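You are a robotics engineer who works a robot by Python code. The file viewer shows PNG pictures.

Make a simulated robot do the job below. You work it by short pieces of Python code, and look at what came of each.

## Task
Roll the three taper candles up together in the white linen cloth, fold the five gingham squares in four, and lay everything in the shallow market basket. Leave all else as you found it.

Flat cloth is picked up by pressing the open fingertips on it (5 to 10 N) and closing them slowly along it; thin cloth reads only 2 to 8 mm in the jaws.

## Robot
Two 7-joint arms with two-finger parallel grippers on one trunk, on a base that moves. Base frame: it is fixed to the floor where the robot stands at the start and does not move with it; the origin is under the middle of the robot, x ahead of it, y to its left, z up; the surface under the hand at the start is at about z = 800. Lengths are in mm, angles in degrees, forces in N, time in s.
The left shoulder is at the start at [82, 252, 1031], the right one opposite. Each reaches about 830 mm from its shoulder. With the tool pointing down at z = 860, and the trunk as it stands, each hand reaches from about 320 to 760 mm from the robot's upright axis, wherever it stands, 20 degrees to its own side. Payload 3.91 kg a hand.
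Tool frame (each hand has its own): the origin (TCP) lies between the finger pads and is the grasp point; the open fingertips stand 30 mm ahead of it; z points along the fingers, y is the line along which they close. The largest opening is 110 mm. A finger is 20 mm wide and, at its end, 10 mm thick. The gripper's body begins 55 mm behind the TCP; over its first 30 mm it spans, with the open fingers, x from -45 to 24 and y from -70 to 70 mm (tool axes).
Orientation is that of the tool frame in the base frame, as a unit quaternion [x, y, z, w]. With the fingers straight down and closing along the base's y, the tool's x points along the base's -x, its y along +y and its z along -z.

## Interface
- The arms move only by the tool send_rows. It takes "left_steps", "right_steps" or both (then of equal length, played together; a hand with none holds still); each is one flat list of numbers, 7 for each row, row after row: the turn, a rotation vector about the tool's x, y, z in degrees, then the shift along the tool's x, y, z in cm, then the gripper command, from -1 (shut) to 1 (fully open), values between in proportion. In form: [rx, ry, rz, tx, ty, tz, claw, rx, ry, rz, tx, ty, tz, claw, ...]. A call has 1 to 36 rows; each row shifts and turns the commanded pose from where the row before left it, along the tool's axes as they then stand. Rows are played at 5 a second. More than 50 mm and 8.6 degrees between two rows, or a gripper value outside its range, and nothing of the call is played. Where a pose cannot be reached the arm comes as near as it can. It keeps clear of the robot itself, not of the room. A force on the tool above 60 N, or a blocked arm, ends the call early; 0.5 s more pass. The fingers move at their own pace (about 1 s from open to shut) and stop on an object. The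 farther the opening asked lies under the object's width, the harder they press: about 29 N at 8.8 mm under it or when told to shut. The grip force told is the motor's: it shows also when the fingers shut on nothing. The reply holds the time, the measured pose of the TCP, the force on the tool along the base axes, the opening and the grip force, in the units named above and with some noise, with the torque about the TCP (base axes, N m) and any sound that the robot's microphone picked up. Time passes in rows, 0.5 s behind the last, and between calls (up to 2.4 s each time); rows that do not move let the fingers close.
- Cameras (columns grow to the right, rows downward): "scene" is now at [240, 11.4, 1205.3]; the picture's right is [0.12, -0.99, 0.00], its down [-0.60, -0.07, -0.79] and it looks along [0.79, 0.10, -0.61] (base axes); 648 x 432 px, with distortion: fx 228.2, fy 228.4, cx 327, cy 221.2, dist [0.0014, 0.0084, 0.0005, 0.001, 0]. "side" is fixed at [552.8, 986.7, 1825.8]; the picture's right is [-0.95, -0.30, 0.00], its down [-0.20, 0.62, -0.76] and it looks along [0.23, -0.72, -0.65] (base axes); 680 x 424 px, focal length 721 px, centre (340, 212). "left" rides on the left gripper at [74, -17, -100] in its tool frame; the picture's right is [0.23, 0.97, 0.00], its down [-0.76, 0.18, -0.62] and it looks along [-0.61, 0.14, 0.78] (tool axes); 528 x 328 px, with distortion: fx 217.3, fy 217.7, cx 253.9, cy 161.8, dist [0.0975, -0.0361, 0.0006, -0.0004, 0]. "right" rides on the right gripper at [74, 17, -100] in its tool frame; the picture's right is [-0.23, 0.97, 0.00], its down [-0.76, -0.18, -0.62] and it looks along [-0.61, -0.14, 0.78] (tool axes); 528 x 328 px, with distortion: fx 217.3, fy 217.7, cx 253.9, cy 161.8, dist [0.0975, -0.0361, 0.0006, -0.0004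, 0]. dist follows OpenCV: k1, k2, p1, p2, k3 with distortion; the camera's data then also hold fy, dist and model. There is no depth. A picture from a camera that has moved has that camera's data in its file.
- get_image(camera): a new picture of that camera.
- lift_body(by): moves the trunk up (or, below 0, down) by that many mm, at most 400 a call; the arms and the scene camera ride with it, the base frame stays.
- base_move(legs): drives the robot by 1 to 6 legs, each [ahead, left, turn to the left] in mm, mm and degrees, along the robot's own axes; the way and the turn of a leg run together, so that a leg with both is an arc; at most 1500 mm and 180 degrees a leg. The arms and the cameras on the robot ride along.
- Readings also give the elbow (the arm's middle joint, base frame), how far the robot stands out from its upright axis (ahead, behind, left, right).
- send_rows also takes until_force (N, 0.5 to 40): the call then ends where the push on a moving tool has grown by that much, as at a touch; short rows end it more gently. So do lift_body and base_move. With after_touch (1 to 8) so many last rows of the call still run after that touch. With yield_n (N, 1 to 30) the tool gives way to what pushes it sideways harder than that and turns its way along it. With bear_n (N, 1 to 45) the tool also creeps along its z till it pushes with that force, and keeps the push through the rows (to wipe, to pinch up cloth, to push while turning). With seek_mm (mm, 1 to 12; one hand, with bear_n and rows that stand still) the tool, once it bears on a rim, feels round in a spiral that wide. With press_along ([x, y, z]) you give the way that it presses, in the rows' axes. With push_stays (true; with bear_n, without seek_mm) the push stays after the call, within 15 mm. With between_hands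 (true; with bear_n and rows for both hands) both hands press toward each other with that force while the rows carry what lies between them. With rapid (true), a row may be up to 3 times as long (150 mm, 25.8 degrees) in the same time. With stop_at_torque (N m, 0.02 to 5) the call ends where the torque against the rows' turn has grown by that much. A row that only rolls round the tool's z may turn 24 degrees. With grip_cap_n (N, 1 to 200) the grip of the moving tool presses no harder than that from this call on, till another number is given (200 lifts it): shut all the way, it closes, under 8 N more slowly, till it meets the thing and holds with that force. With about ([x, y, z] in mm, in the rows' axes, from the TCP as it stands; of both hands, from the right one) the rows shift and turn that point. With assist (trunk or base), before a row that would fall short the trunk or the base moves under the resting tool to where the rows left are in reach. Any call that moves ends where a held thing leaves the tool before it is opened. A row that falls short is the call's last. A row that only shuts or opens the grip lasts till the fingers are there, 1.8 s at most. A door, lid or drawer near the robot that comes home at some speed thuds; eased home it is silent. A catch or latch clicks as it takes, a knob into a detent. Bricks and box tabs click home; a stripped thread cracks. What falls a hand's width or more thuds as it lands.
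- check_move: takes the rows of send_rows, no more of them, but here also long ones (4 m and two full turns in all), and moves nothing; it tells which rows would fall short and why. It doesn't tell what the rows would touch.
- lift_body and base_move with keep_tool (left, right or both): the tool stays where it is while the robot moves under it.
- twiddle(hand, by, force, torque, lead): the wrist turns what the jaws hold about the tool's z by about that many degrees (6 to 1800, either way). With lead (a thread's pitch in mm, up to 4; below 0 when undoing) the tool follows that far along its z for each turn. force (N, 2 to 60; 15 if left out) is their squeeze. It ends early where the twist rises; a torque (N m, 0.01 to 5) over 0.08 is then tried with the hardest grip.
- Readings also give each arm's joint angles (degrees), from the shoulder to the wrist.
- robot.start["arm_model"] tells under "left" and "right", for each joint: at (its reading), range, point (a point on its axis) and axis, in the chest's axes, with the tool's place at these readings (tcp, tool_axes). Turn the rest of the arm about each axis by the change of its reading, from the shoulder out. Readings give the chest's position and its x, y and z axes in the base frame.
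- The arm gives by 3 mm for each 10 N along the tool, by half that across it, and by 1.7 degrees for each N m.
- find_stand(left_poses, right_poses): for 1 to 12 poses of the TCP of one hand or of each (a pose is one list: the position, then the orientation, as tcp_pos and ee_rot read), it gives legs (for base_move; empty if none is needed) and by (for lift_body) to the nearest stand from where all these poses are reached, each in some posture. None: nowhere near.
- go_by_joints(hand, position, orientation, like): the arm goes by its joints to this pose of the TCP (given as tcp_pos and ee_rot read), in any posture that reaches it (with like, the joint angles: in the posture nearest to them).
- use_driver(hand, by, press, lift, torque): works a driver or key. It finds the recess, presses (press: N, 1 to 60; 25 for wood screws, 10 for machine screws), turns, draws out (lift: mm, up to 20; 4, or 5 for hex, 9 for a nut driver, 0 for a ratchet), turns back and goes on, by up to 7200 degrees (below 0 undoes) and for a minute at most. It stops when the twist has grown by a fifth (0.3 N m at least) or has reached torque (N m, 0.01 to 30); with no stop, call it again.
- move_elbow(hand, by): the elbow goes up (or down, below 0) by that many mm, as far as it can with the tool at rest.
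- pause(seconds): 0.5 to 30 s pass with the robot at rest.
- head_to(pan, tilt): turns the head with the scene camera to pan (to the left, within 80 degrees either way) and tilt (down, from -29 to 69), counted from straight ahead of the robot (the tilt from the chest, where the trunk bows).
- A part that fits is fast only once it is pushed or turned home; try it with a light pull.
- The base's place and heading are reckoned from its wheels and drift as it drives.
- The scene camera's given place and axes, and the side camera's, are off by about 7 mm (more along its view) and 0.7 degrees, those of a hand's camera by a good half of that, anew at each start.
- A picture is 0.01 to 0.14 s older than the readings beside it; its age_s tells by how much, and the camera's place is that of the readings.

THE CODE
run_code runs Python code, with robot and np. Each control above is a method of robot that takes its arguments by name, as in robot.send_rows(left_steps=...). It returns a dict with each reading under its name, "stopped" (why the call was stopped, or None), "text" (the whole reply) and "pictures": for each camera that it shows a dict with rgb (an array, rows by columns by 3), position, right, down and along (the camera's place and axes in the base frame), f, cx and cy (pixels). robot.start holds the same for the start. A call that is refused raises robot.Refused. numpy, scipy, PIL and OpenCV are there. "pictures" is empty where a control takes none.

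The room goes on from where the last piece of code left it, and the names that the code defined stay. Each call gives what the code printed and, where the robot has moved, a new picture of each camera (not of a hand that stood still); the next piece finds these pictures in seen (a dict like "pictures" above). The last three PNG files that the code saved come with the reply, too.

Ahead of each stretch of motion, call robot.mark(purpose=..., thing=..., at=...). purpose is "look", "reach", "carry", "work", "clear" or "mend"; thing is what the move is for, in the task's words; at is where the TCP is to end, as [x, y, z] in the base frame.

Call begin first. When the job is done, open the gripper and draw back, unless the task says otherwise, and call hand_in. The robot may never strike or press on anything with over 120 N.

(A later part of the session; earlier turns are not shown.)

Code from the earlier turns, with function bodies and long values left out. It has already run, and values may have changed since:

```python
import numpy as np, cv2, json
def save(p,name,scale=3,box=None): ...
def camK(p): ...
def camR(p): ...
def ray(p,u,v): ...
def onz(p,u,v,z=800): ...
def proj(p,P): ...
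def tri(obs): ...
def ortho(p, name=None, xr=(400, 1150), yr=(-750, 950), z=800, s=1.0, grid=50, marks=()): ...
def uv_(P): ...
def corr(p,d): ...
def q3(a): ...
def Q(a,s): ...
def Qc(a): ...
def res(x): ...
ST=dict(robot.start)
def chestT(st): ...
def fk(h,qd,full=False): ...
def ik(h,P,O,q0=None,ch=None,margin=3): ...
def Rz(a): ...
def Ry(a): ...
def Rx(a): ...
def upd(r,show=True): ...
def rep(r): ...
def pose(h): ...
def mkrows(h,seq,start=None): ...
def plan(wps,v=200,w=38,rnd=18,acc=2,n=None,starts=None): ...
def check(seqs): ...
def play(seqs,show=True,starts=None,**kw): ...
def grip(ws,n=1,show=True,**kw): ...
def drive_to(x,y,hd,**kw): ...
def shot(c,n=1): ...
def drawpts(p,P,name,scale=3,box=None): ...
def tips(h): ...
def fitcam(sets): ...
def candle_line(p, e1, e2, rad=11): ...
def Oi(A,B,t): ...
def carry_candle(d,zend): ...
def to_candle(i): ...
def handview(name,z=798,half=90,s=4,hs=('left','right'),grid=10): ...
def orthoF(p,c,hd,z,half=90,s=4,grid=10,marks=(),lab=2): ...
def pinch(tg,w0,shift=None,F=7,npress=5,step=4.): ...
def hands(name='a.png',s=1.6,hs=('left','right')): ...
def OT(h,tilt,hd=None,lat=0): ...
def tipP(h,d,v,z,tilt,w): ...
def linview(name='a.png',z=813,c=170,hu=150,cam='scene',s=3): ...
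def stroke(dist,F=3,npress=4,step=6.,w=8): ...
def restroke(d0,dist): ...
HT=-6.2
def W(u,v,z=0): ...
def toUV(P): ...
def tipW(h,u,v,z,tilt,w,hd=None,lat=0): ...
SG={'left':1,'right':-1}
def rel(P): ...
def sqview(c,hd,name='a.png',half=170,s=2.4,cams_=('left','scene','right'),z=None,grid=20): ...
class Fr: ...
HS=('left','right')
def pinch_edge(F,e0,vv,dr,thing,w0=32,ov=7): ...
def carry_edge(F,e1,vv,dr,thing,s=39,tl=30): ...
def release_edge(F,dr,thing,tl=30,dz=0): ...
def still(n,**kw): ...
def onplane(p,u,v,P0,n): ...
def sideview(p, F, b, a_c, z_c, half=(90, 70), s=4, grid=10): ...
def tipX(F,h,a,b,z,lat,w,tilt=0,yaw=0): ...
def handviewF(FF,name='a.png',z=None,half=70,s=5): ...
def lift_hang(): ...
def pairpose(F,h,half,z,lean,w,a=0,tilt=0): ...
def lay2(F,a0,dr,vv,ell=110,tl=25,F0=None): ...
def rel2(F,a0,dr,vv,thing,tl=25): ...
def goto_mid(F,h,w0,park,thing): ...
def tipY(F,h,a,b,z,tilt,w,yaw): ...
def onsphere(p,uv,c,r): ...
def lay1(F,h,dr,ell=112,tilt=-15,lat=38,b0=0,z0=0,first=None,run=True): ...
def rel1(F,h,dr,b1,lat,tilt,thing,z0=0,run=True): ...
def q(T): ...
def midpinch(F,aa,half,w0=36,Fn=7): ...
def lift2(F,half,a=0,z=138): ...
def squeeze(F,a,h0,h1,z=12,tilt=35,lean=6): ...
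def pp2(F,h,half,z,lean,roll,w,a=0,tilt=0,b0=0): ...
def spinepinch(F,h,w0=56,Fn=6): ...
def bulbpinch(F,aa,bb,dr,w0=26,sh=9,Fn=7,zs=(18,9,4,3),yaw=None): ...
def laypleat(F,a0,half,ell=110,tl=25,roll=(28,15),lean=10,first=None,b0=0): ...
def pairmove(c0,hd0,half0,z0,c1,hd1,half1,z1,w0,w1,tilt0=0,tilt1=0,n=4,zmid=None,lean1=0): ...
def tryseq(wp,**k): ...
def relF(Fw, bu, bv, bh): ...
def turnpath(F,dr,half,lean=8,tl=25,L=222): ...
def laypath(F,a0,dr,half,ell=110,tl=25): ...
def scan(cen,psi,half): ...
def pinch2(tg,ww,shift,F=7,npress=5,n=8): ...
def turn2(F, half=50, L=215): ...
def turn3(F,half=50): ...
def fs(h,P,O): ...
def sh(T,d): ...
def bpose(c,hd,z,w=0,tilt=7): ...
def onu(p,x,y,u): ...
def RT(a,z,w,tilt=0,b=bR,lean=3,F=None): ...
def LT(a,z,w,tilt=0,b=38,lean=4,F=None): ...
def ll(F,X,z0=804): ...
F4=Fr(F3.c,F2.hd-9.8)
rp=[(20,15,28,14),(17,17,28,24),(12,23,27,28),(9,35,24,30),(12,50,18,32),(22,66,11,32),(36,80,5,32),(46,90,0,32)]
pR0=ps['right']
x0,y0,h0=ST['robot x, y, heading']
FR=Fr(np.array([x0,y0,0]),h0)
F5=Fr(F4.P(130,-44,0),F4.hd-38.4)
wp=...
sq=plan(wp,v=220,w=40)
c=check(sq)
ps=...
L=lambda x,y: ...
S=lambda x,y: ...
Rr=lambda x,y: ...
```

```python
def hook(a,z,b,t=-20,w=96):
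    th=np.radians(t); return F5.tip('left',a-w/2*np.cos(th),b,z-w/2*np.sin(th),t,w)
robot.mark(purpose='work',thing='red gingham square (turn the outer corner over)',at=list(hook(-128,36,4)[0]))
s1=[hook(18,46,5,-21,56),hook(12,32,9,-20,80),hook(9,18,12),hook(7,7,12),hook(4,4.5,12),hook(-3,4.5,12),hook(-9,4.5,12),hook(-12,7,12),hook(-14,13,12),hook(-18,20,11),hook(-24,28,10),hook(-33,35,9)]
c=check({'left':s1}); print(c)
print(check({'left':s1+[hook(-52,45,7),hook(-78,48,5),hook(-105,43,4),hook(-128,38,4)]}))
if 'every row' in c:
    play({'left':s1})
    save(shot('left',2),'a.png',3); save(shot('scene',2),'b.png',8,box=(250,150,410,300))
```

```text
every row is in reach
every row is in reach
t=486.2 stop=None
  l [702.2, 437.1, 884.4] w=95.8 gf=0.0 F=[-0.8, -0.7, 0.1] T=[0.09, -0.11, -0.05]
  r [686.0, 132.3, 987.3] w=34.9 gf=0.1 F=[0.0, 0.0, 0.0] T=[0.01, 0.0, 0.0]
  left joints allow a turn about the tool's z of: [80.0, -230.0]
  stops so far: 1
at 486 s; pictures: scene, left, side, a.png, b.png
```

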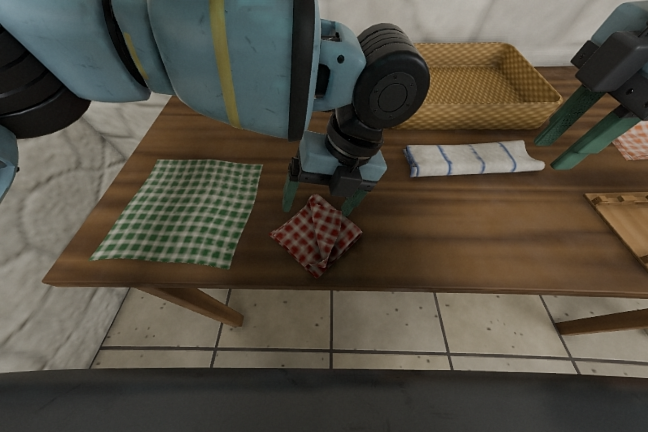

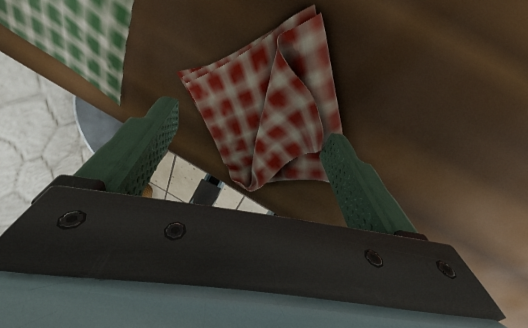

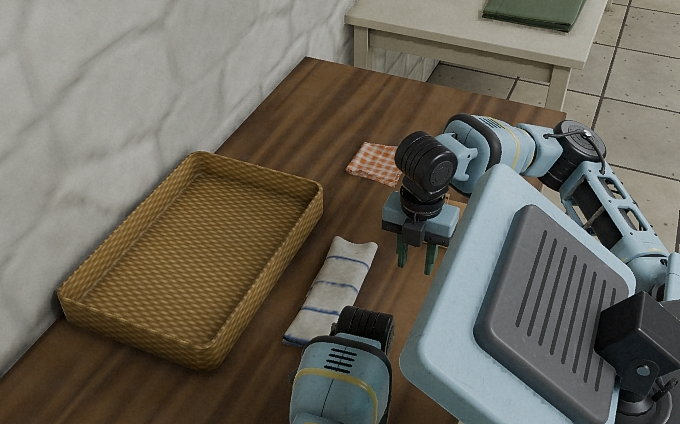

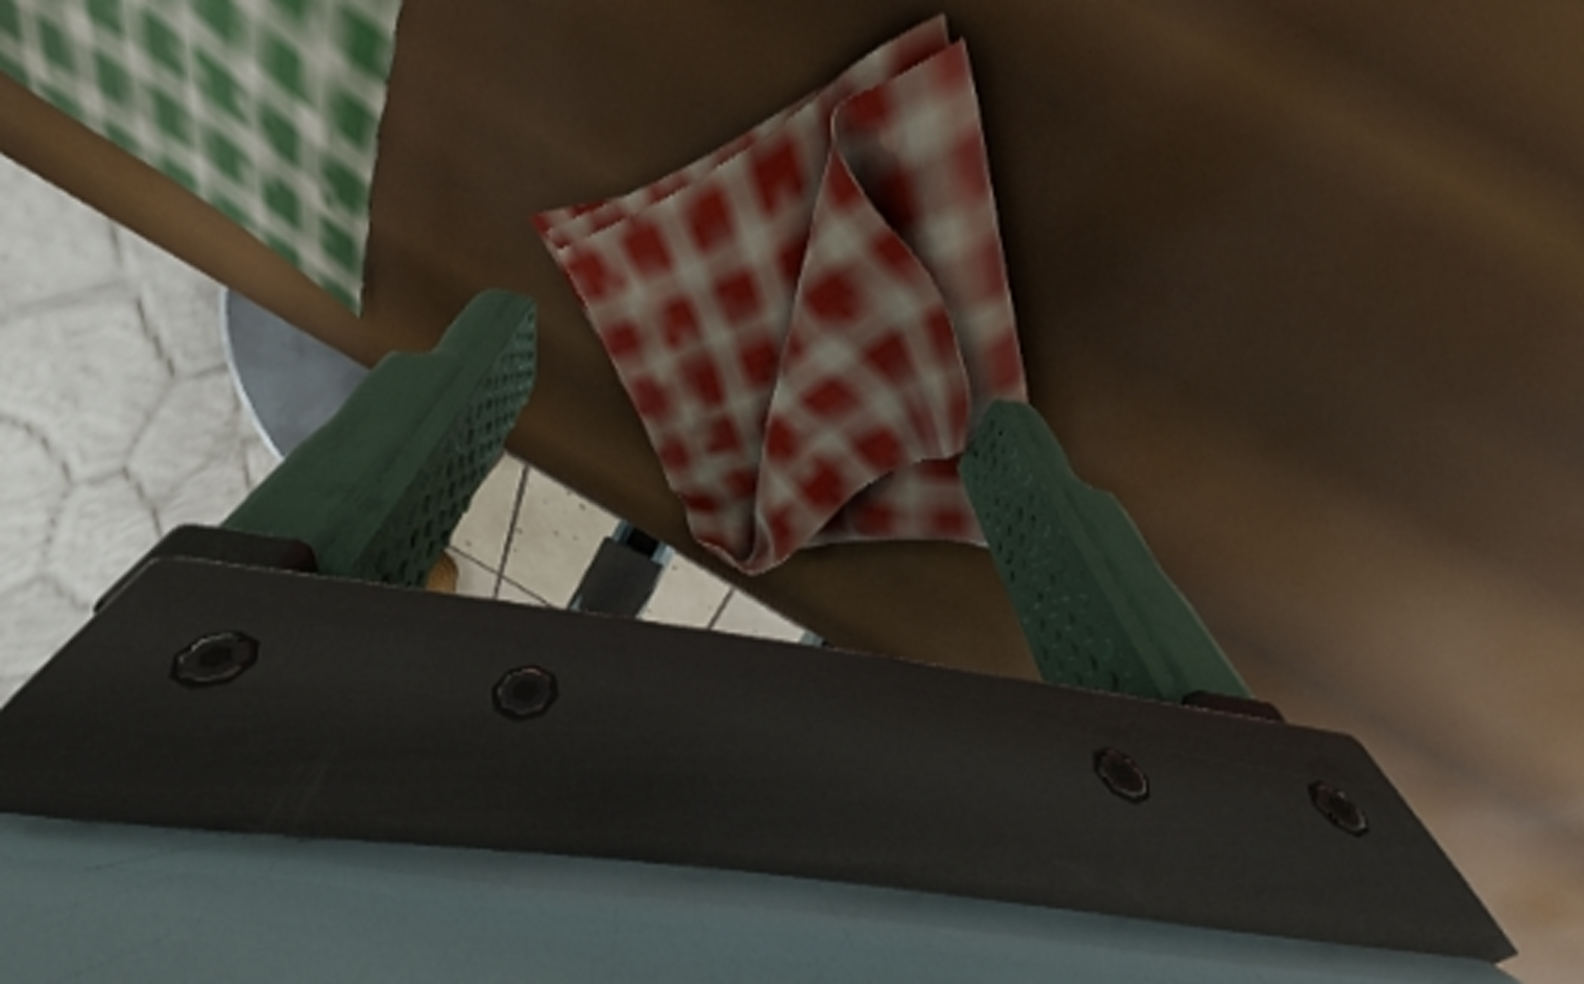

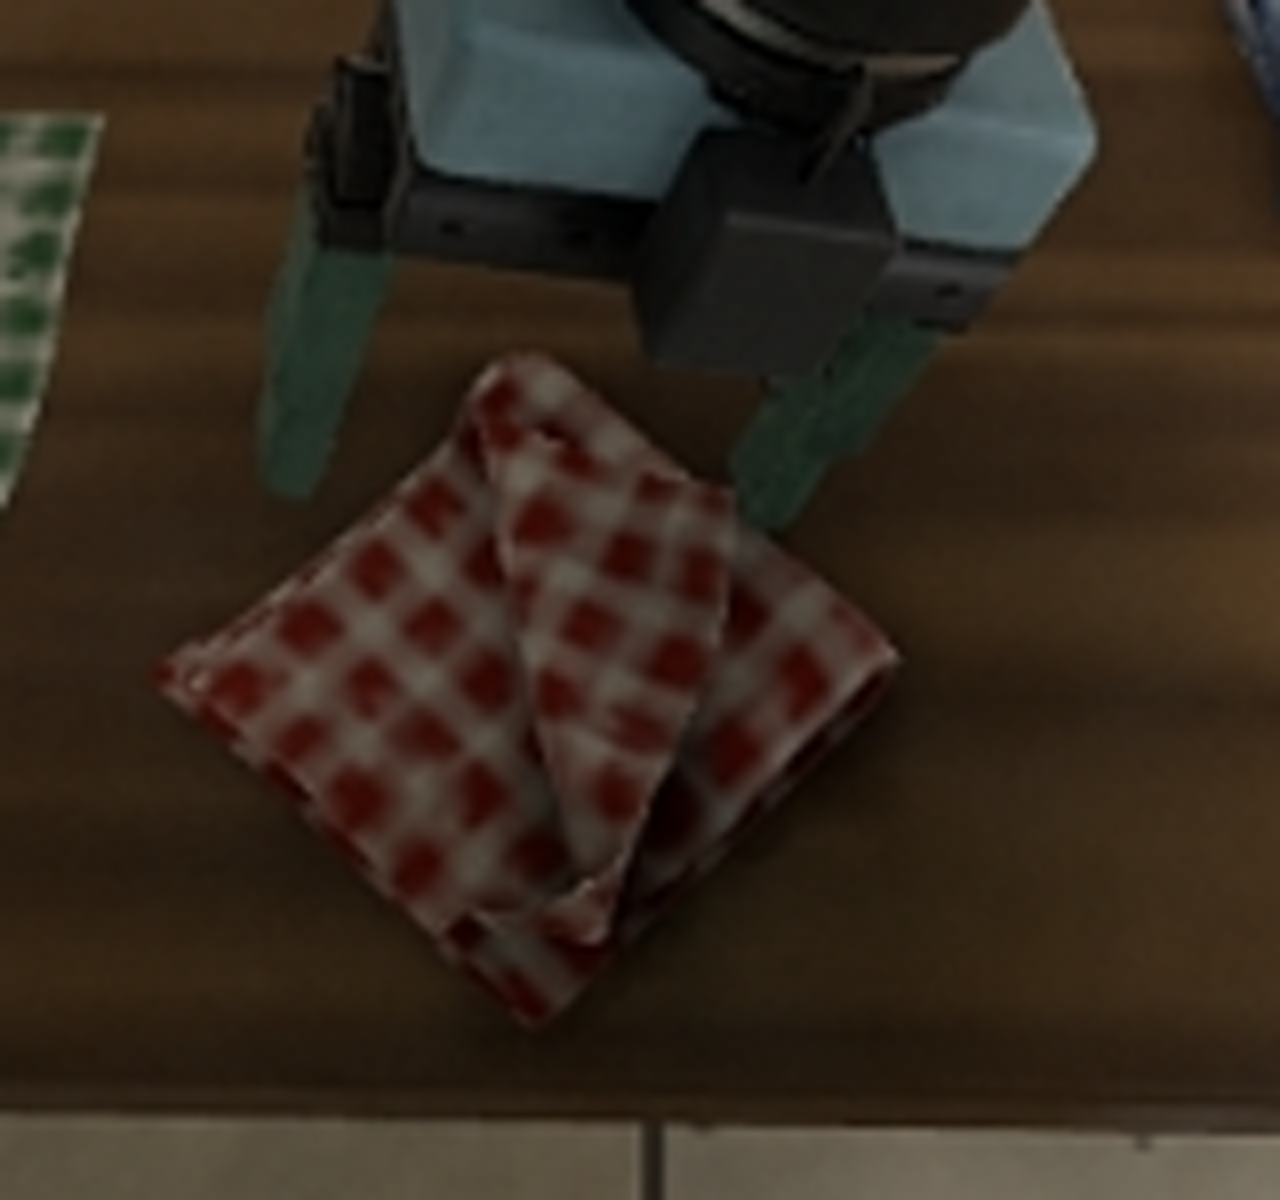

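```python
pl=shot('left',3); pc=shot('scene',3)
save(pl,'a.png',10,box=(245,80,365,190))
S=lambda x,y:(pc,250+x/8,150+y/8)
for nm,o in dict(corner=[(pl,962/3,448/3),S(735,492)],c1=[(pl,875/3,455/3),S(680,660)],c2=[(pl,885/3,355/3),S(628,555)],c3=[(pl,830/3,300/3),S(540,522)],c4=[(pl,825/3,395/3),S(592,625)]).items():
    X,e=tri(o); print(nm,ll(F5,X),np.round(e,1))
```

```text
corner [-32.3   5.7  38.9] [2.1 2.1]
c1 [-49.1 -20.2  13.1] [2.4 2.4]
c2 [-56.4   9.1  14.3] [2.5 2.5]
c3 [-74.6  19.2  18. ] [1.4 1.4]
c4 [-67.7  -7.9  13.7] [2.6 2.6]
at 486 s; pictures: a.png
```

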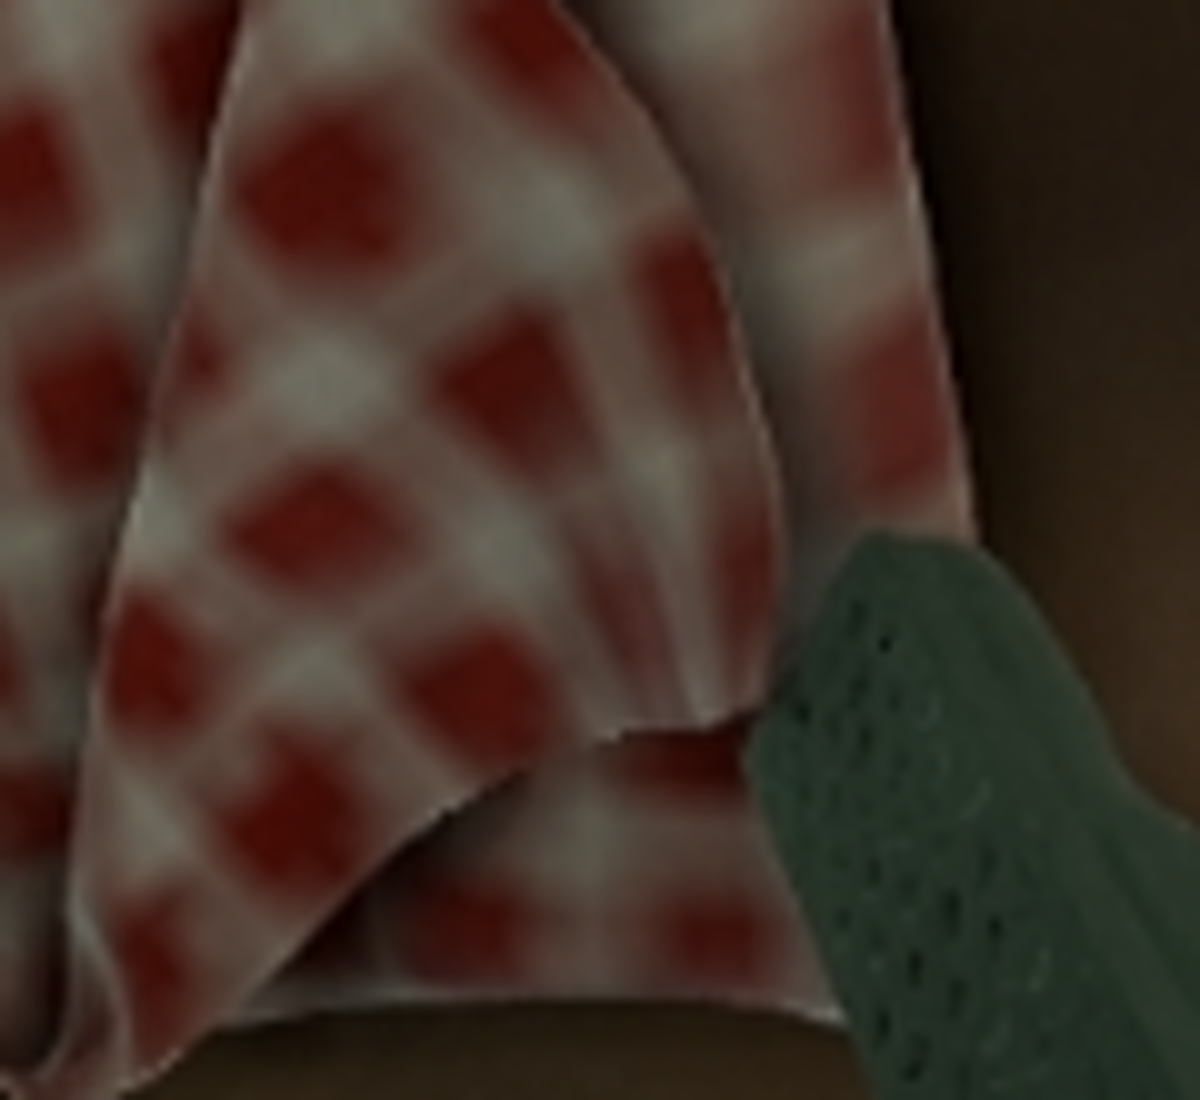

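```python
s2=[hook(-34,31,8,-20,78),hook(-36,28,7,-20,58),hook(-37,26,6,-20,38),hook(-38,26,6,-20,20),hook(-38,26,6,-20,6),hook(-38,26,6,-20,0),hook(-38,26,6,-20,0)]
play({'left':s2})
save(shot('left',2),'a.png',3)
sq=plan({'left':[F5.tip('left',a,b,z,t,0) for a,b,z,t in[(-56,5,44,-12),(-86,3,50,0)]]},v=80); c=check(sq); print(c)
play(sq); save(shot('left',2),'b.png',3); save(shot('scene',2),'c.png',8,box=(250,150,410,300))
```

```text
t=487.9 stop=None
  l [701.3, 396.8, 858.9] w=0.3 gf=28.9 F=[-0.9, -0.7, 0.1] T=[0.1, -0.12, -0.06]
  r [686.0, 132.4, 987.4] w=34.9 gf=0.1 F=[0.1, 0.2, 0.1] T=[-0.02, 0.02, 0.0]
  left joints allow a turn about the tool's z of: [80.0, -220.0]
  stops so far: 1
every row is in reach
t=489.6 stop=None
  l [694.6, 454.8, 885.2] w=0.3 gf=29.5 F=[-0.6, -0.2, 0.0] T=[0.05, -0.07, -0.01]
  r [686.0, 132.1, 987.3] w=34.9 gf=0.1 F=[0.1, -0.1, -0.2] T=[0.01, 0.02, 0.0]
  left joints allow a turn about the tool's z of: [90.0, -270.0]
  stops so far: 1
at 490 s; pictures: scene, left, side, a.png, b.png, c.png
```

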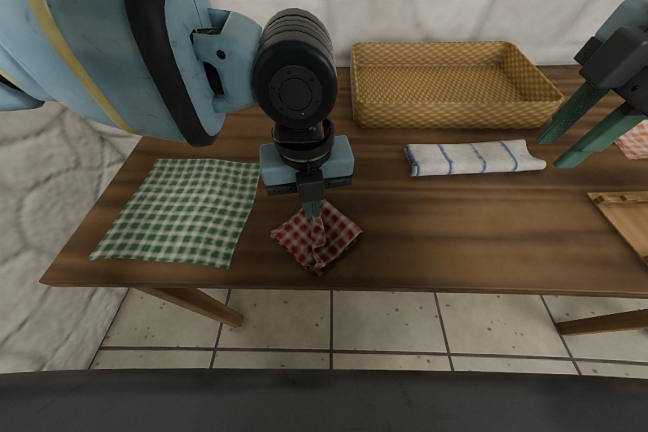

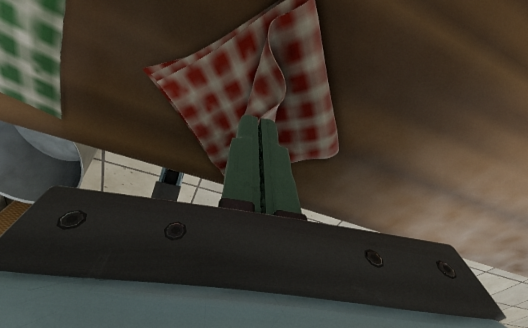

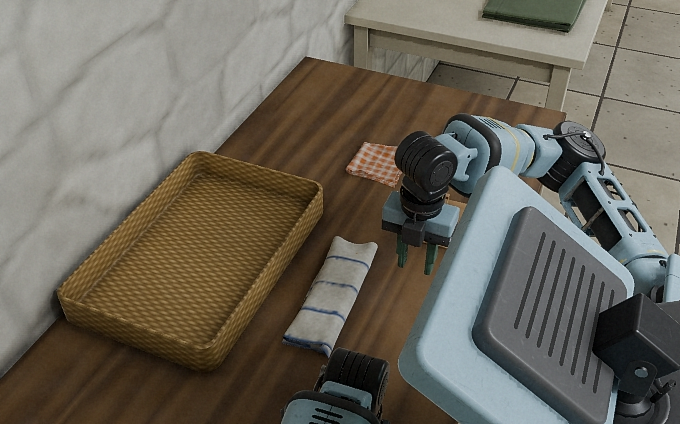

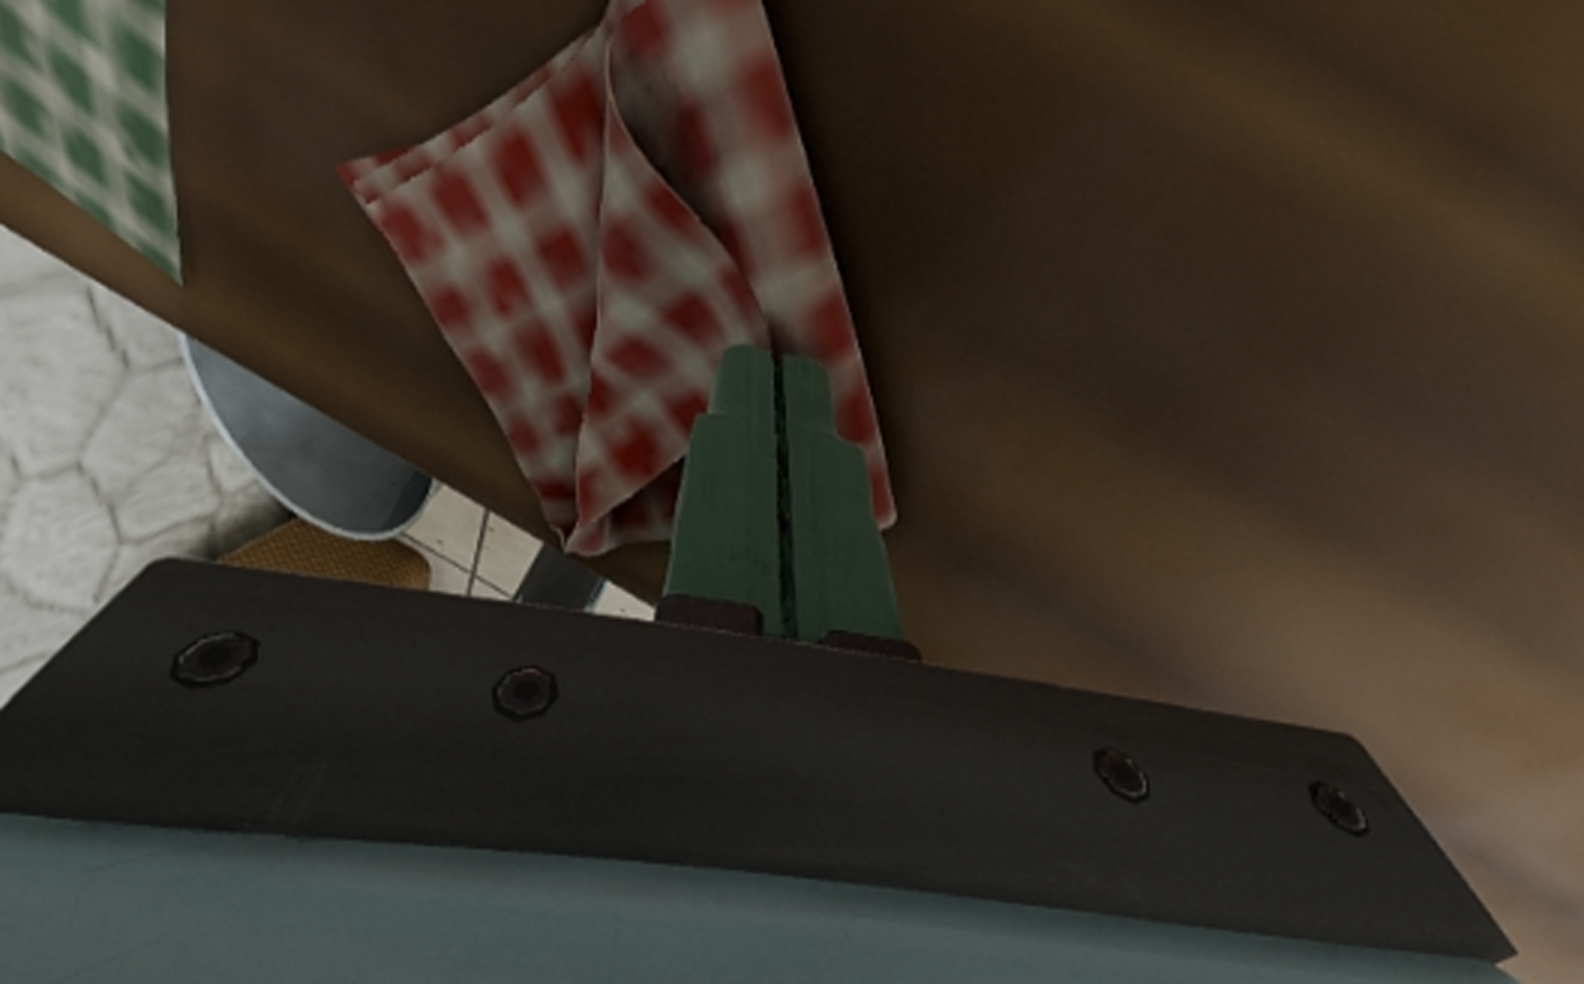

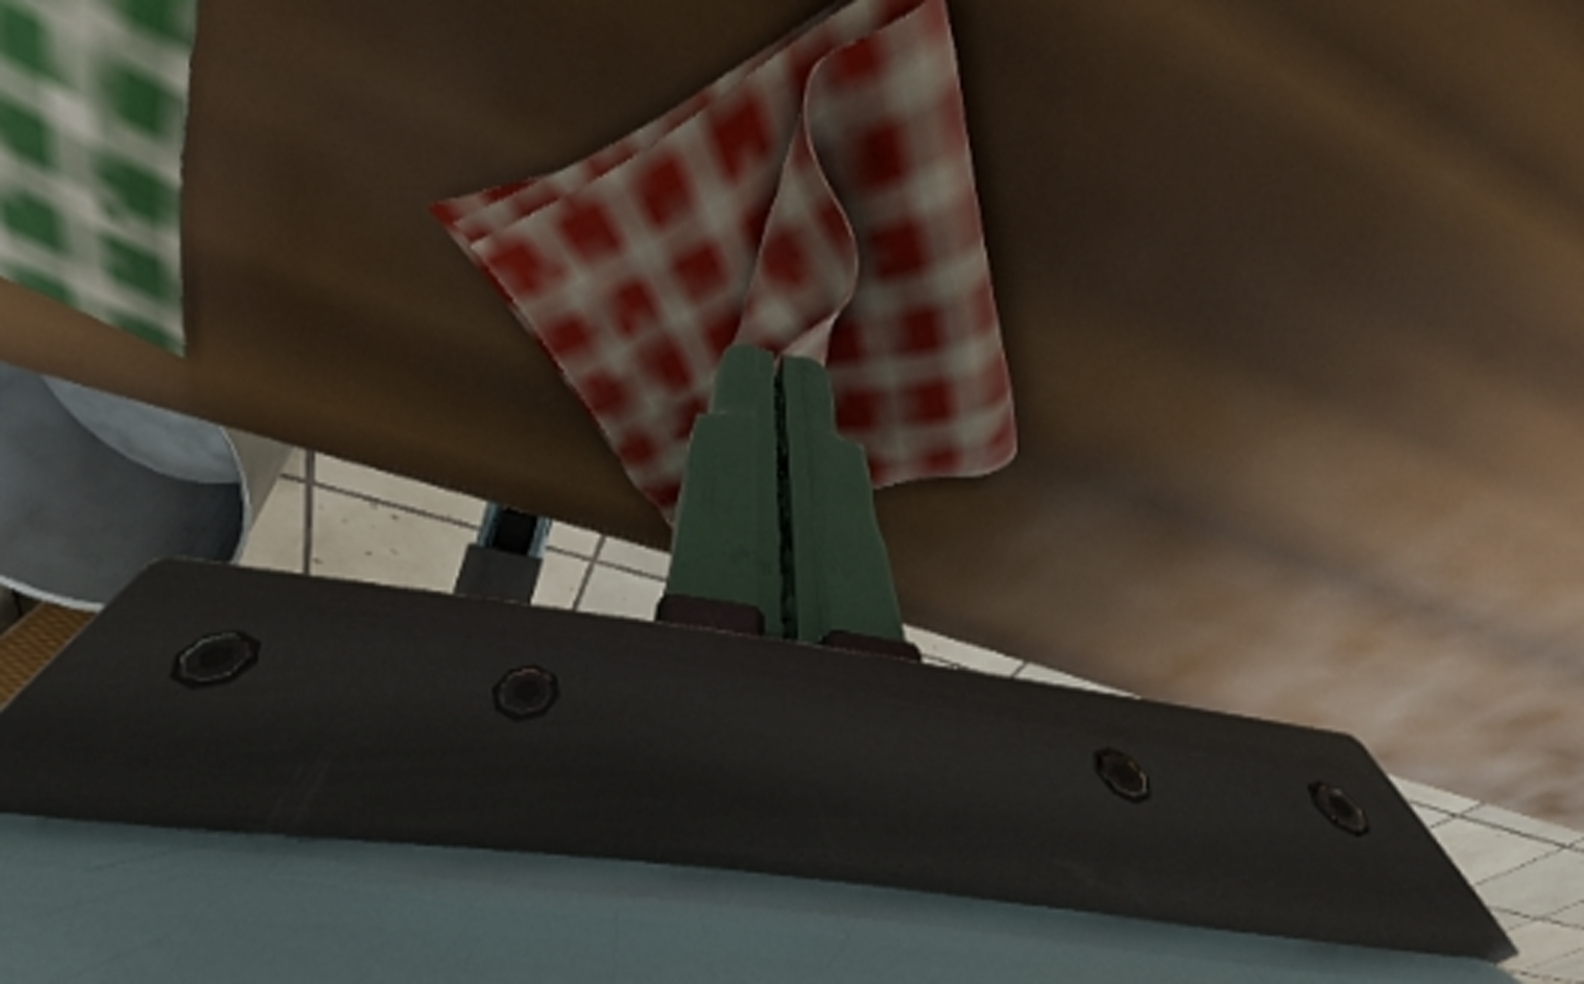

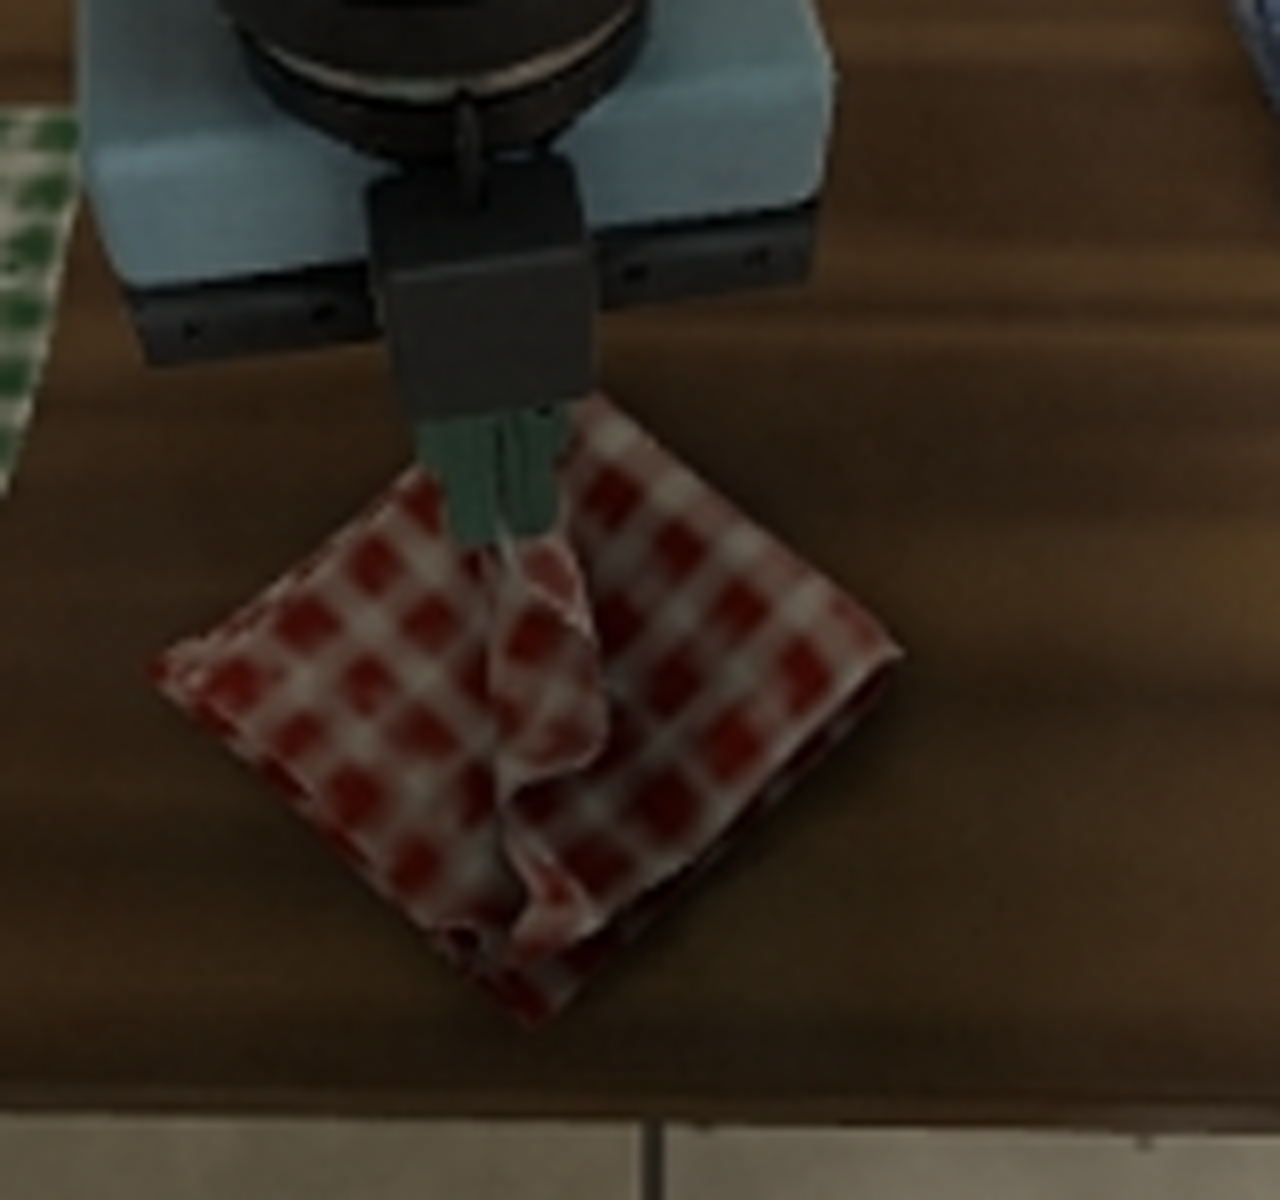

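```python
sq=plan({'left':[F5.tip('left',a,b,z,t,0) for a,b,z,t in[(-120,2,39,12),(-141,1,23,21),(-151,0,12,25)]]},v=[90,80,50])
rl=[F5.tip('left',a,0,z,t,w) for a,z,t,w in[(-152,13,25,12),(-155,16,25,22),(-160,22,24,27),(-163,34,21,30),(-160,50,15,32),(-150,68,9,34),(-138,88,3,36)]]
c=check({'left':sq['left']+rl}); print(c)
if 'every row' in c:
    play(sq,show=False)
    robot.mark(purpose='clear',thing='red gingham square',at=list(rl[-1][0]))
    play({'left':rl})
    save(shot('left',2),'b.png',3); save(shot('scene',2),'c.png',8,box=(250,150,410,300))
```

```text
every row is in reach
t=493.5 stop=None
  l [689.3, 507.9, 923.6] w=34.4 gf=0.1 F=[-0.5, 0.2, -0.4] T=[-0.02, -0.06, -0.02]
  r [686.0, 132.4, 987.4] w=34.9 gf=0.0 F=[0.1, 0.2, -0.3] T=[-0.01, 0.01, 0.0]
  left joints allow a turn about the tool's z of: [90.0, -270.0]
  stops so far: 1
at 493 s; pictures: scene, left, side, b.png, c.png
```

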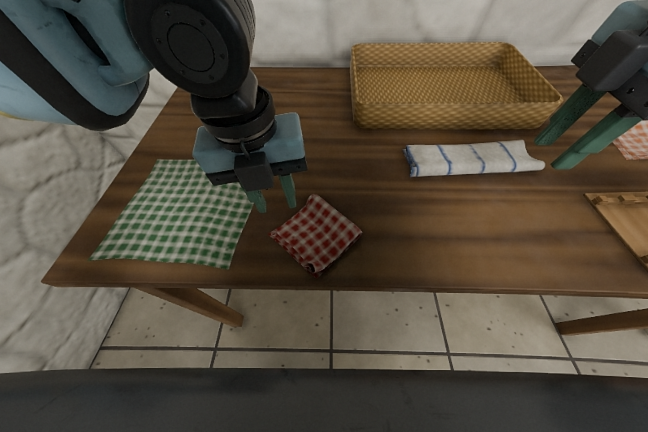

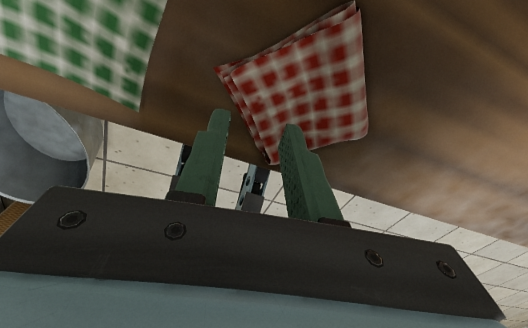

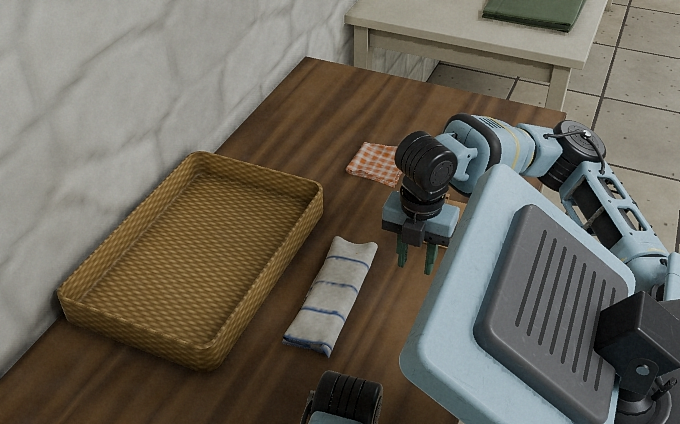

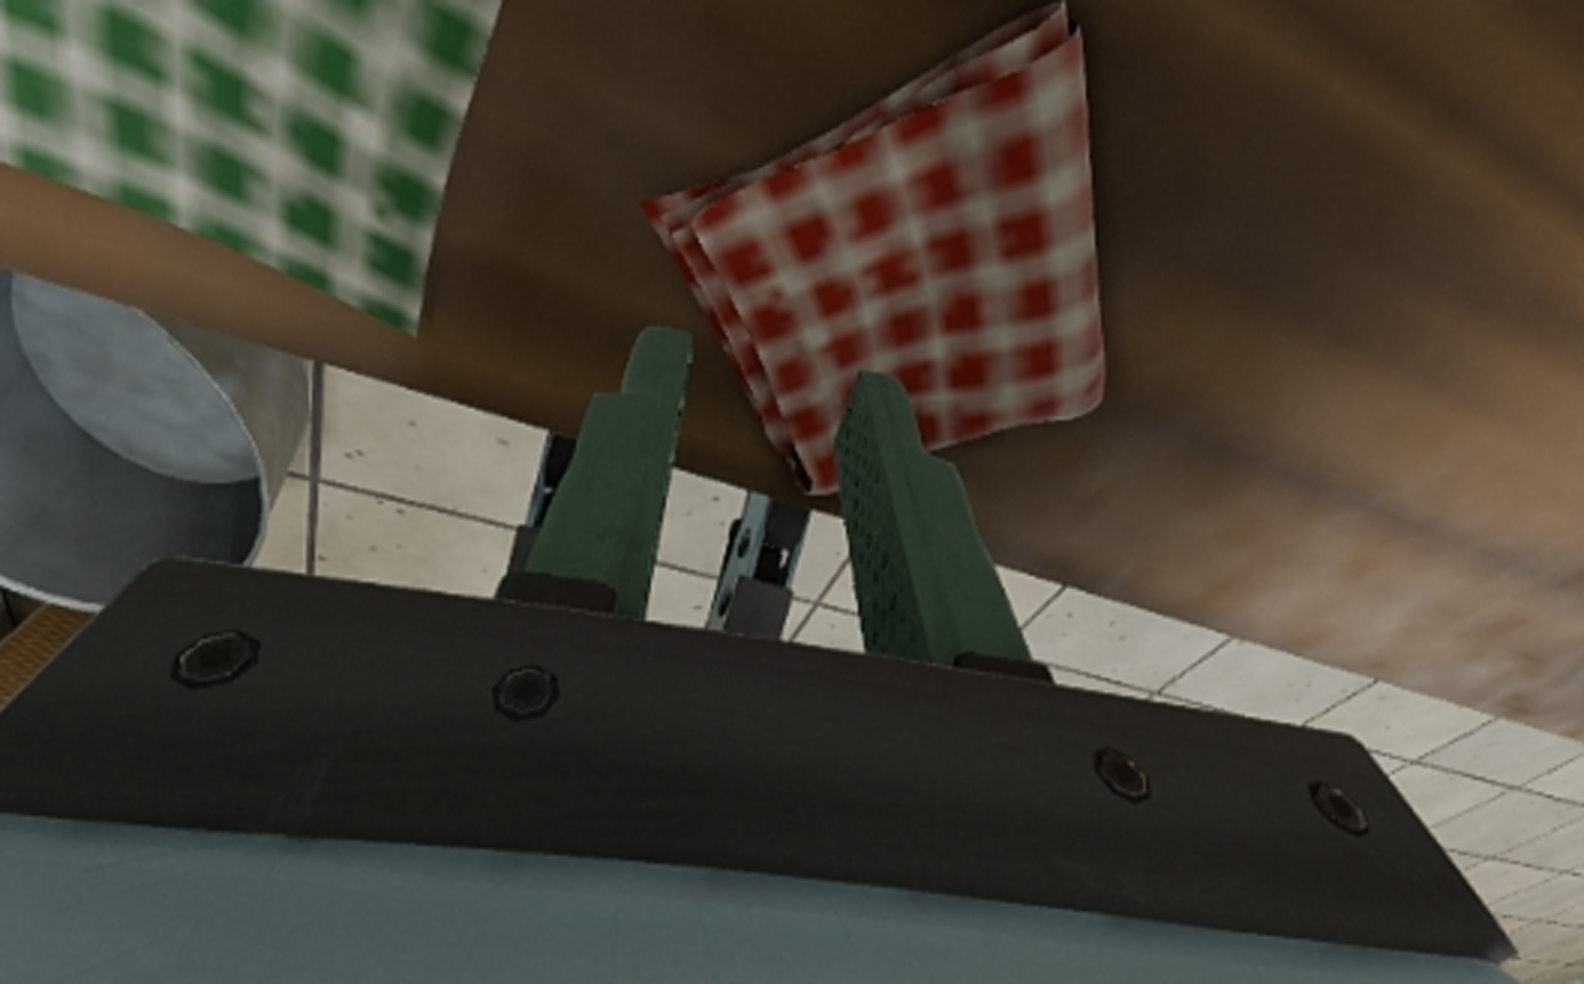

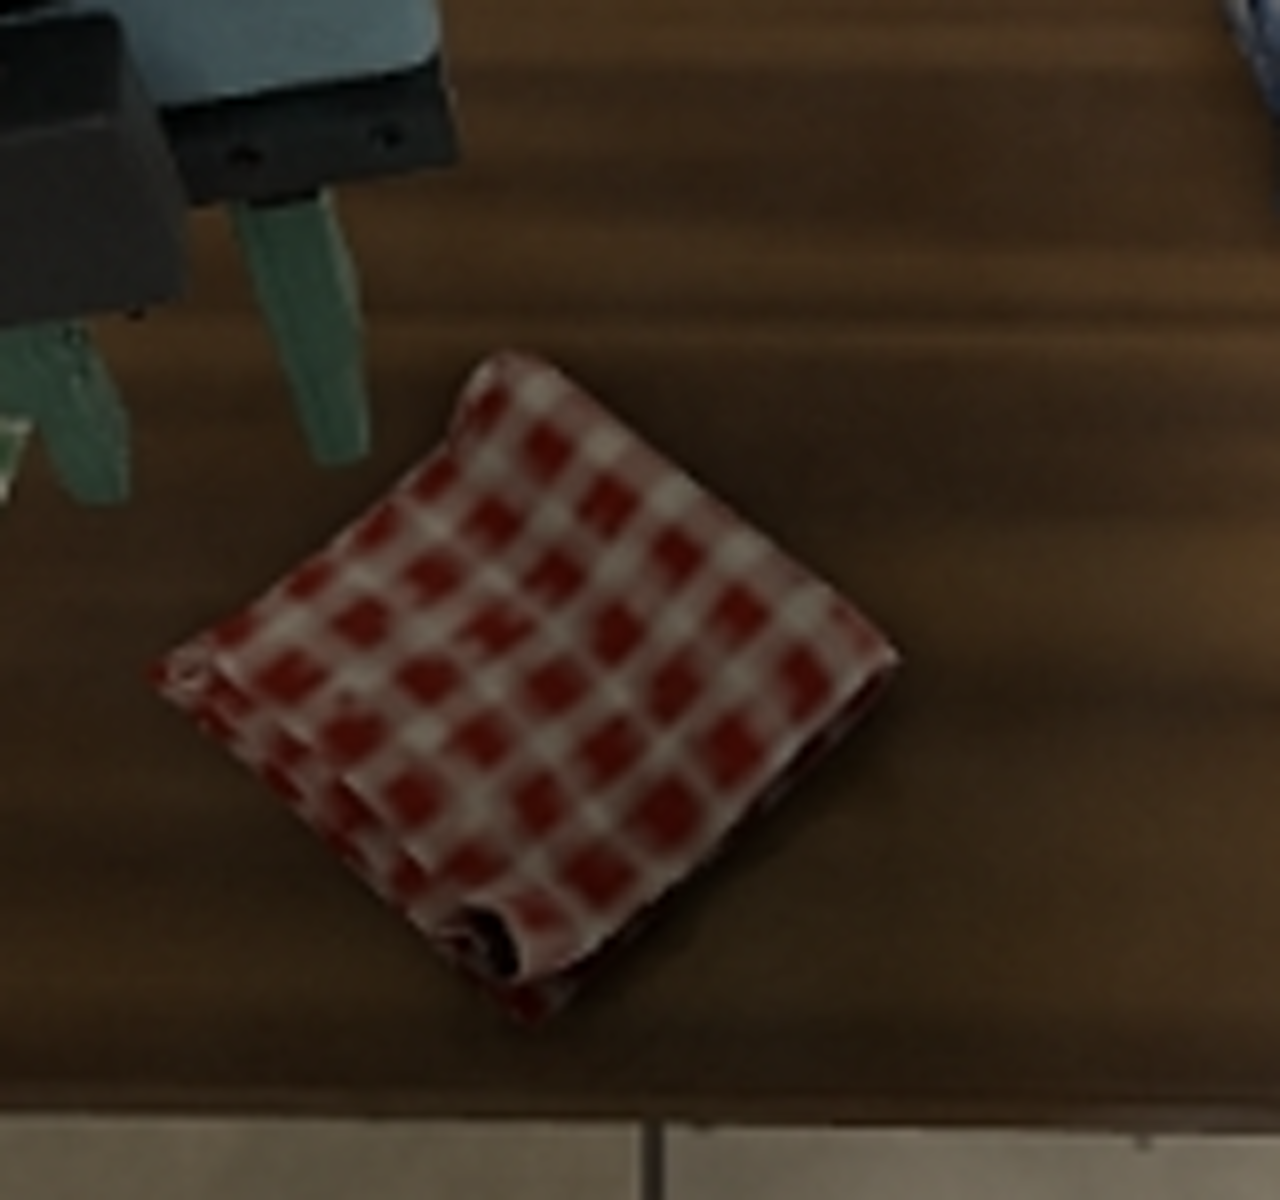

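```python
p=shot('scene',3)
cs=np.array([toUV(onz(p,x/2.4,y/2.4,804)) for x,y in[(378,383),(631,395),(549,646),(216,625)]]); print(cs.round())
cg=cs.mean(0); e=(cs[0]+cs[1]-cs[2]-cs[3]); f=(cs[0]+cs[3]-cs[1]-cs[2]); ang=(np.degrees(np.arctan2(e[1],e[0]))+np.degrees(np.arctan2(-f[0],f[1])))/2; print(cg,ang)
FG=Fr(W(*cg),HT+ang)
B=W(212,762); x0,y0,h0=ST['robot x, y, heading']; dB=np.array([B[0]-x0,B[1]-y0,0])
pre={h:sh(FG.tip(h,0,97*SG[h],140,0,36),-dB) for h in HS}
robot.mark(purpose='reach',thing='green gingham square',at=list(FG.tip('left',0,97,3,0,36)[0]))
sq=plan({h:[pre[h]] for h in HS},v=220,w=41); c=check(sq); print(len(sq['left']),c)
if 'every row' in c:
    play(sq,show=False); drive_to(B[0],B[1],HT)
    ps=sqview(FG.c,FG.hd,'a.png',half=160,s=2.05)
```

```text
[[824. 899.]
 [810. 649.]
 [559. 667.]
 [573. 911.]]
[691.45990628 781.34172316] -3.341768076528047
11 every row is in reach
t=499.4 stop=None
  l [788.9, 796.5, 973.4] w=34.4 gf=0.1 F=[-0.8, -0.5, -0.2] T=[0.08, -0.11, -0.01]
  r [755.3, 605.1, 967.1] w=34.9 gf=0.1 F=[0.1, 0.1, 0.1] T=[0.0, 0.01, 0.0]
  stops so far: 1
[297.1, 731.3, -6.1] [540.0, 320.0, 460.0, 430.0]
at 499 s; pictures: scene, right, left, side, a.png
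```

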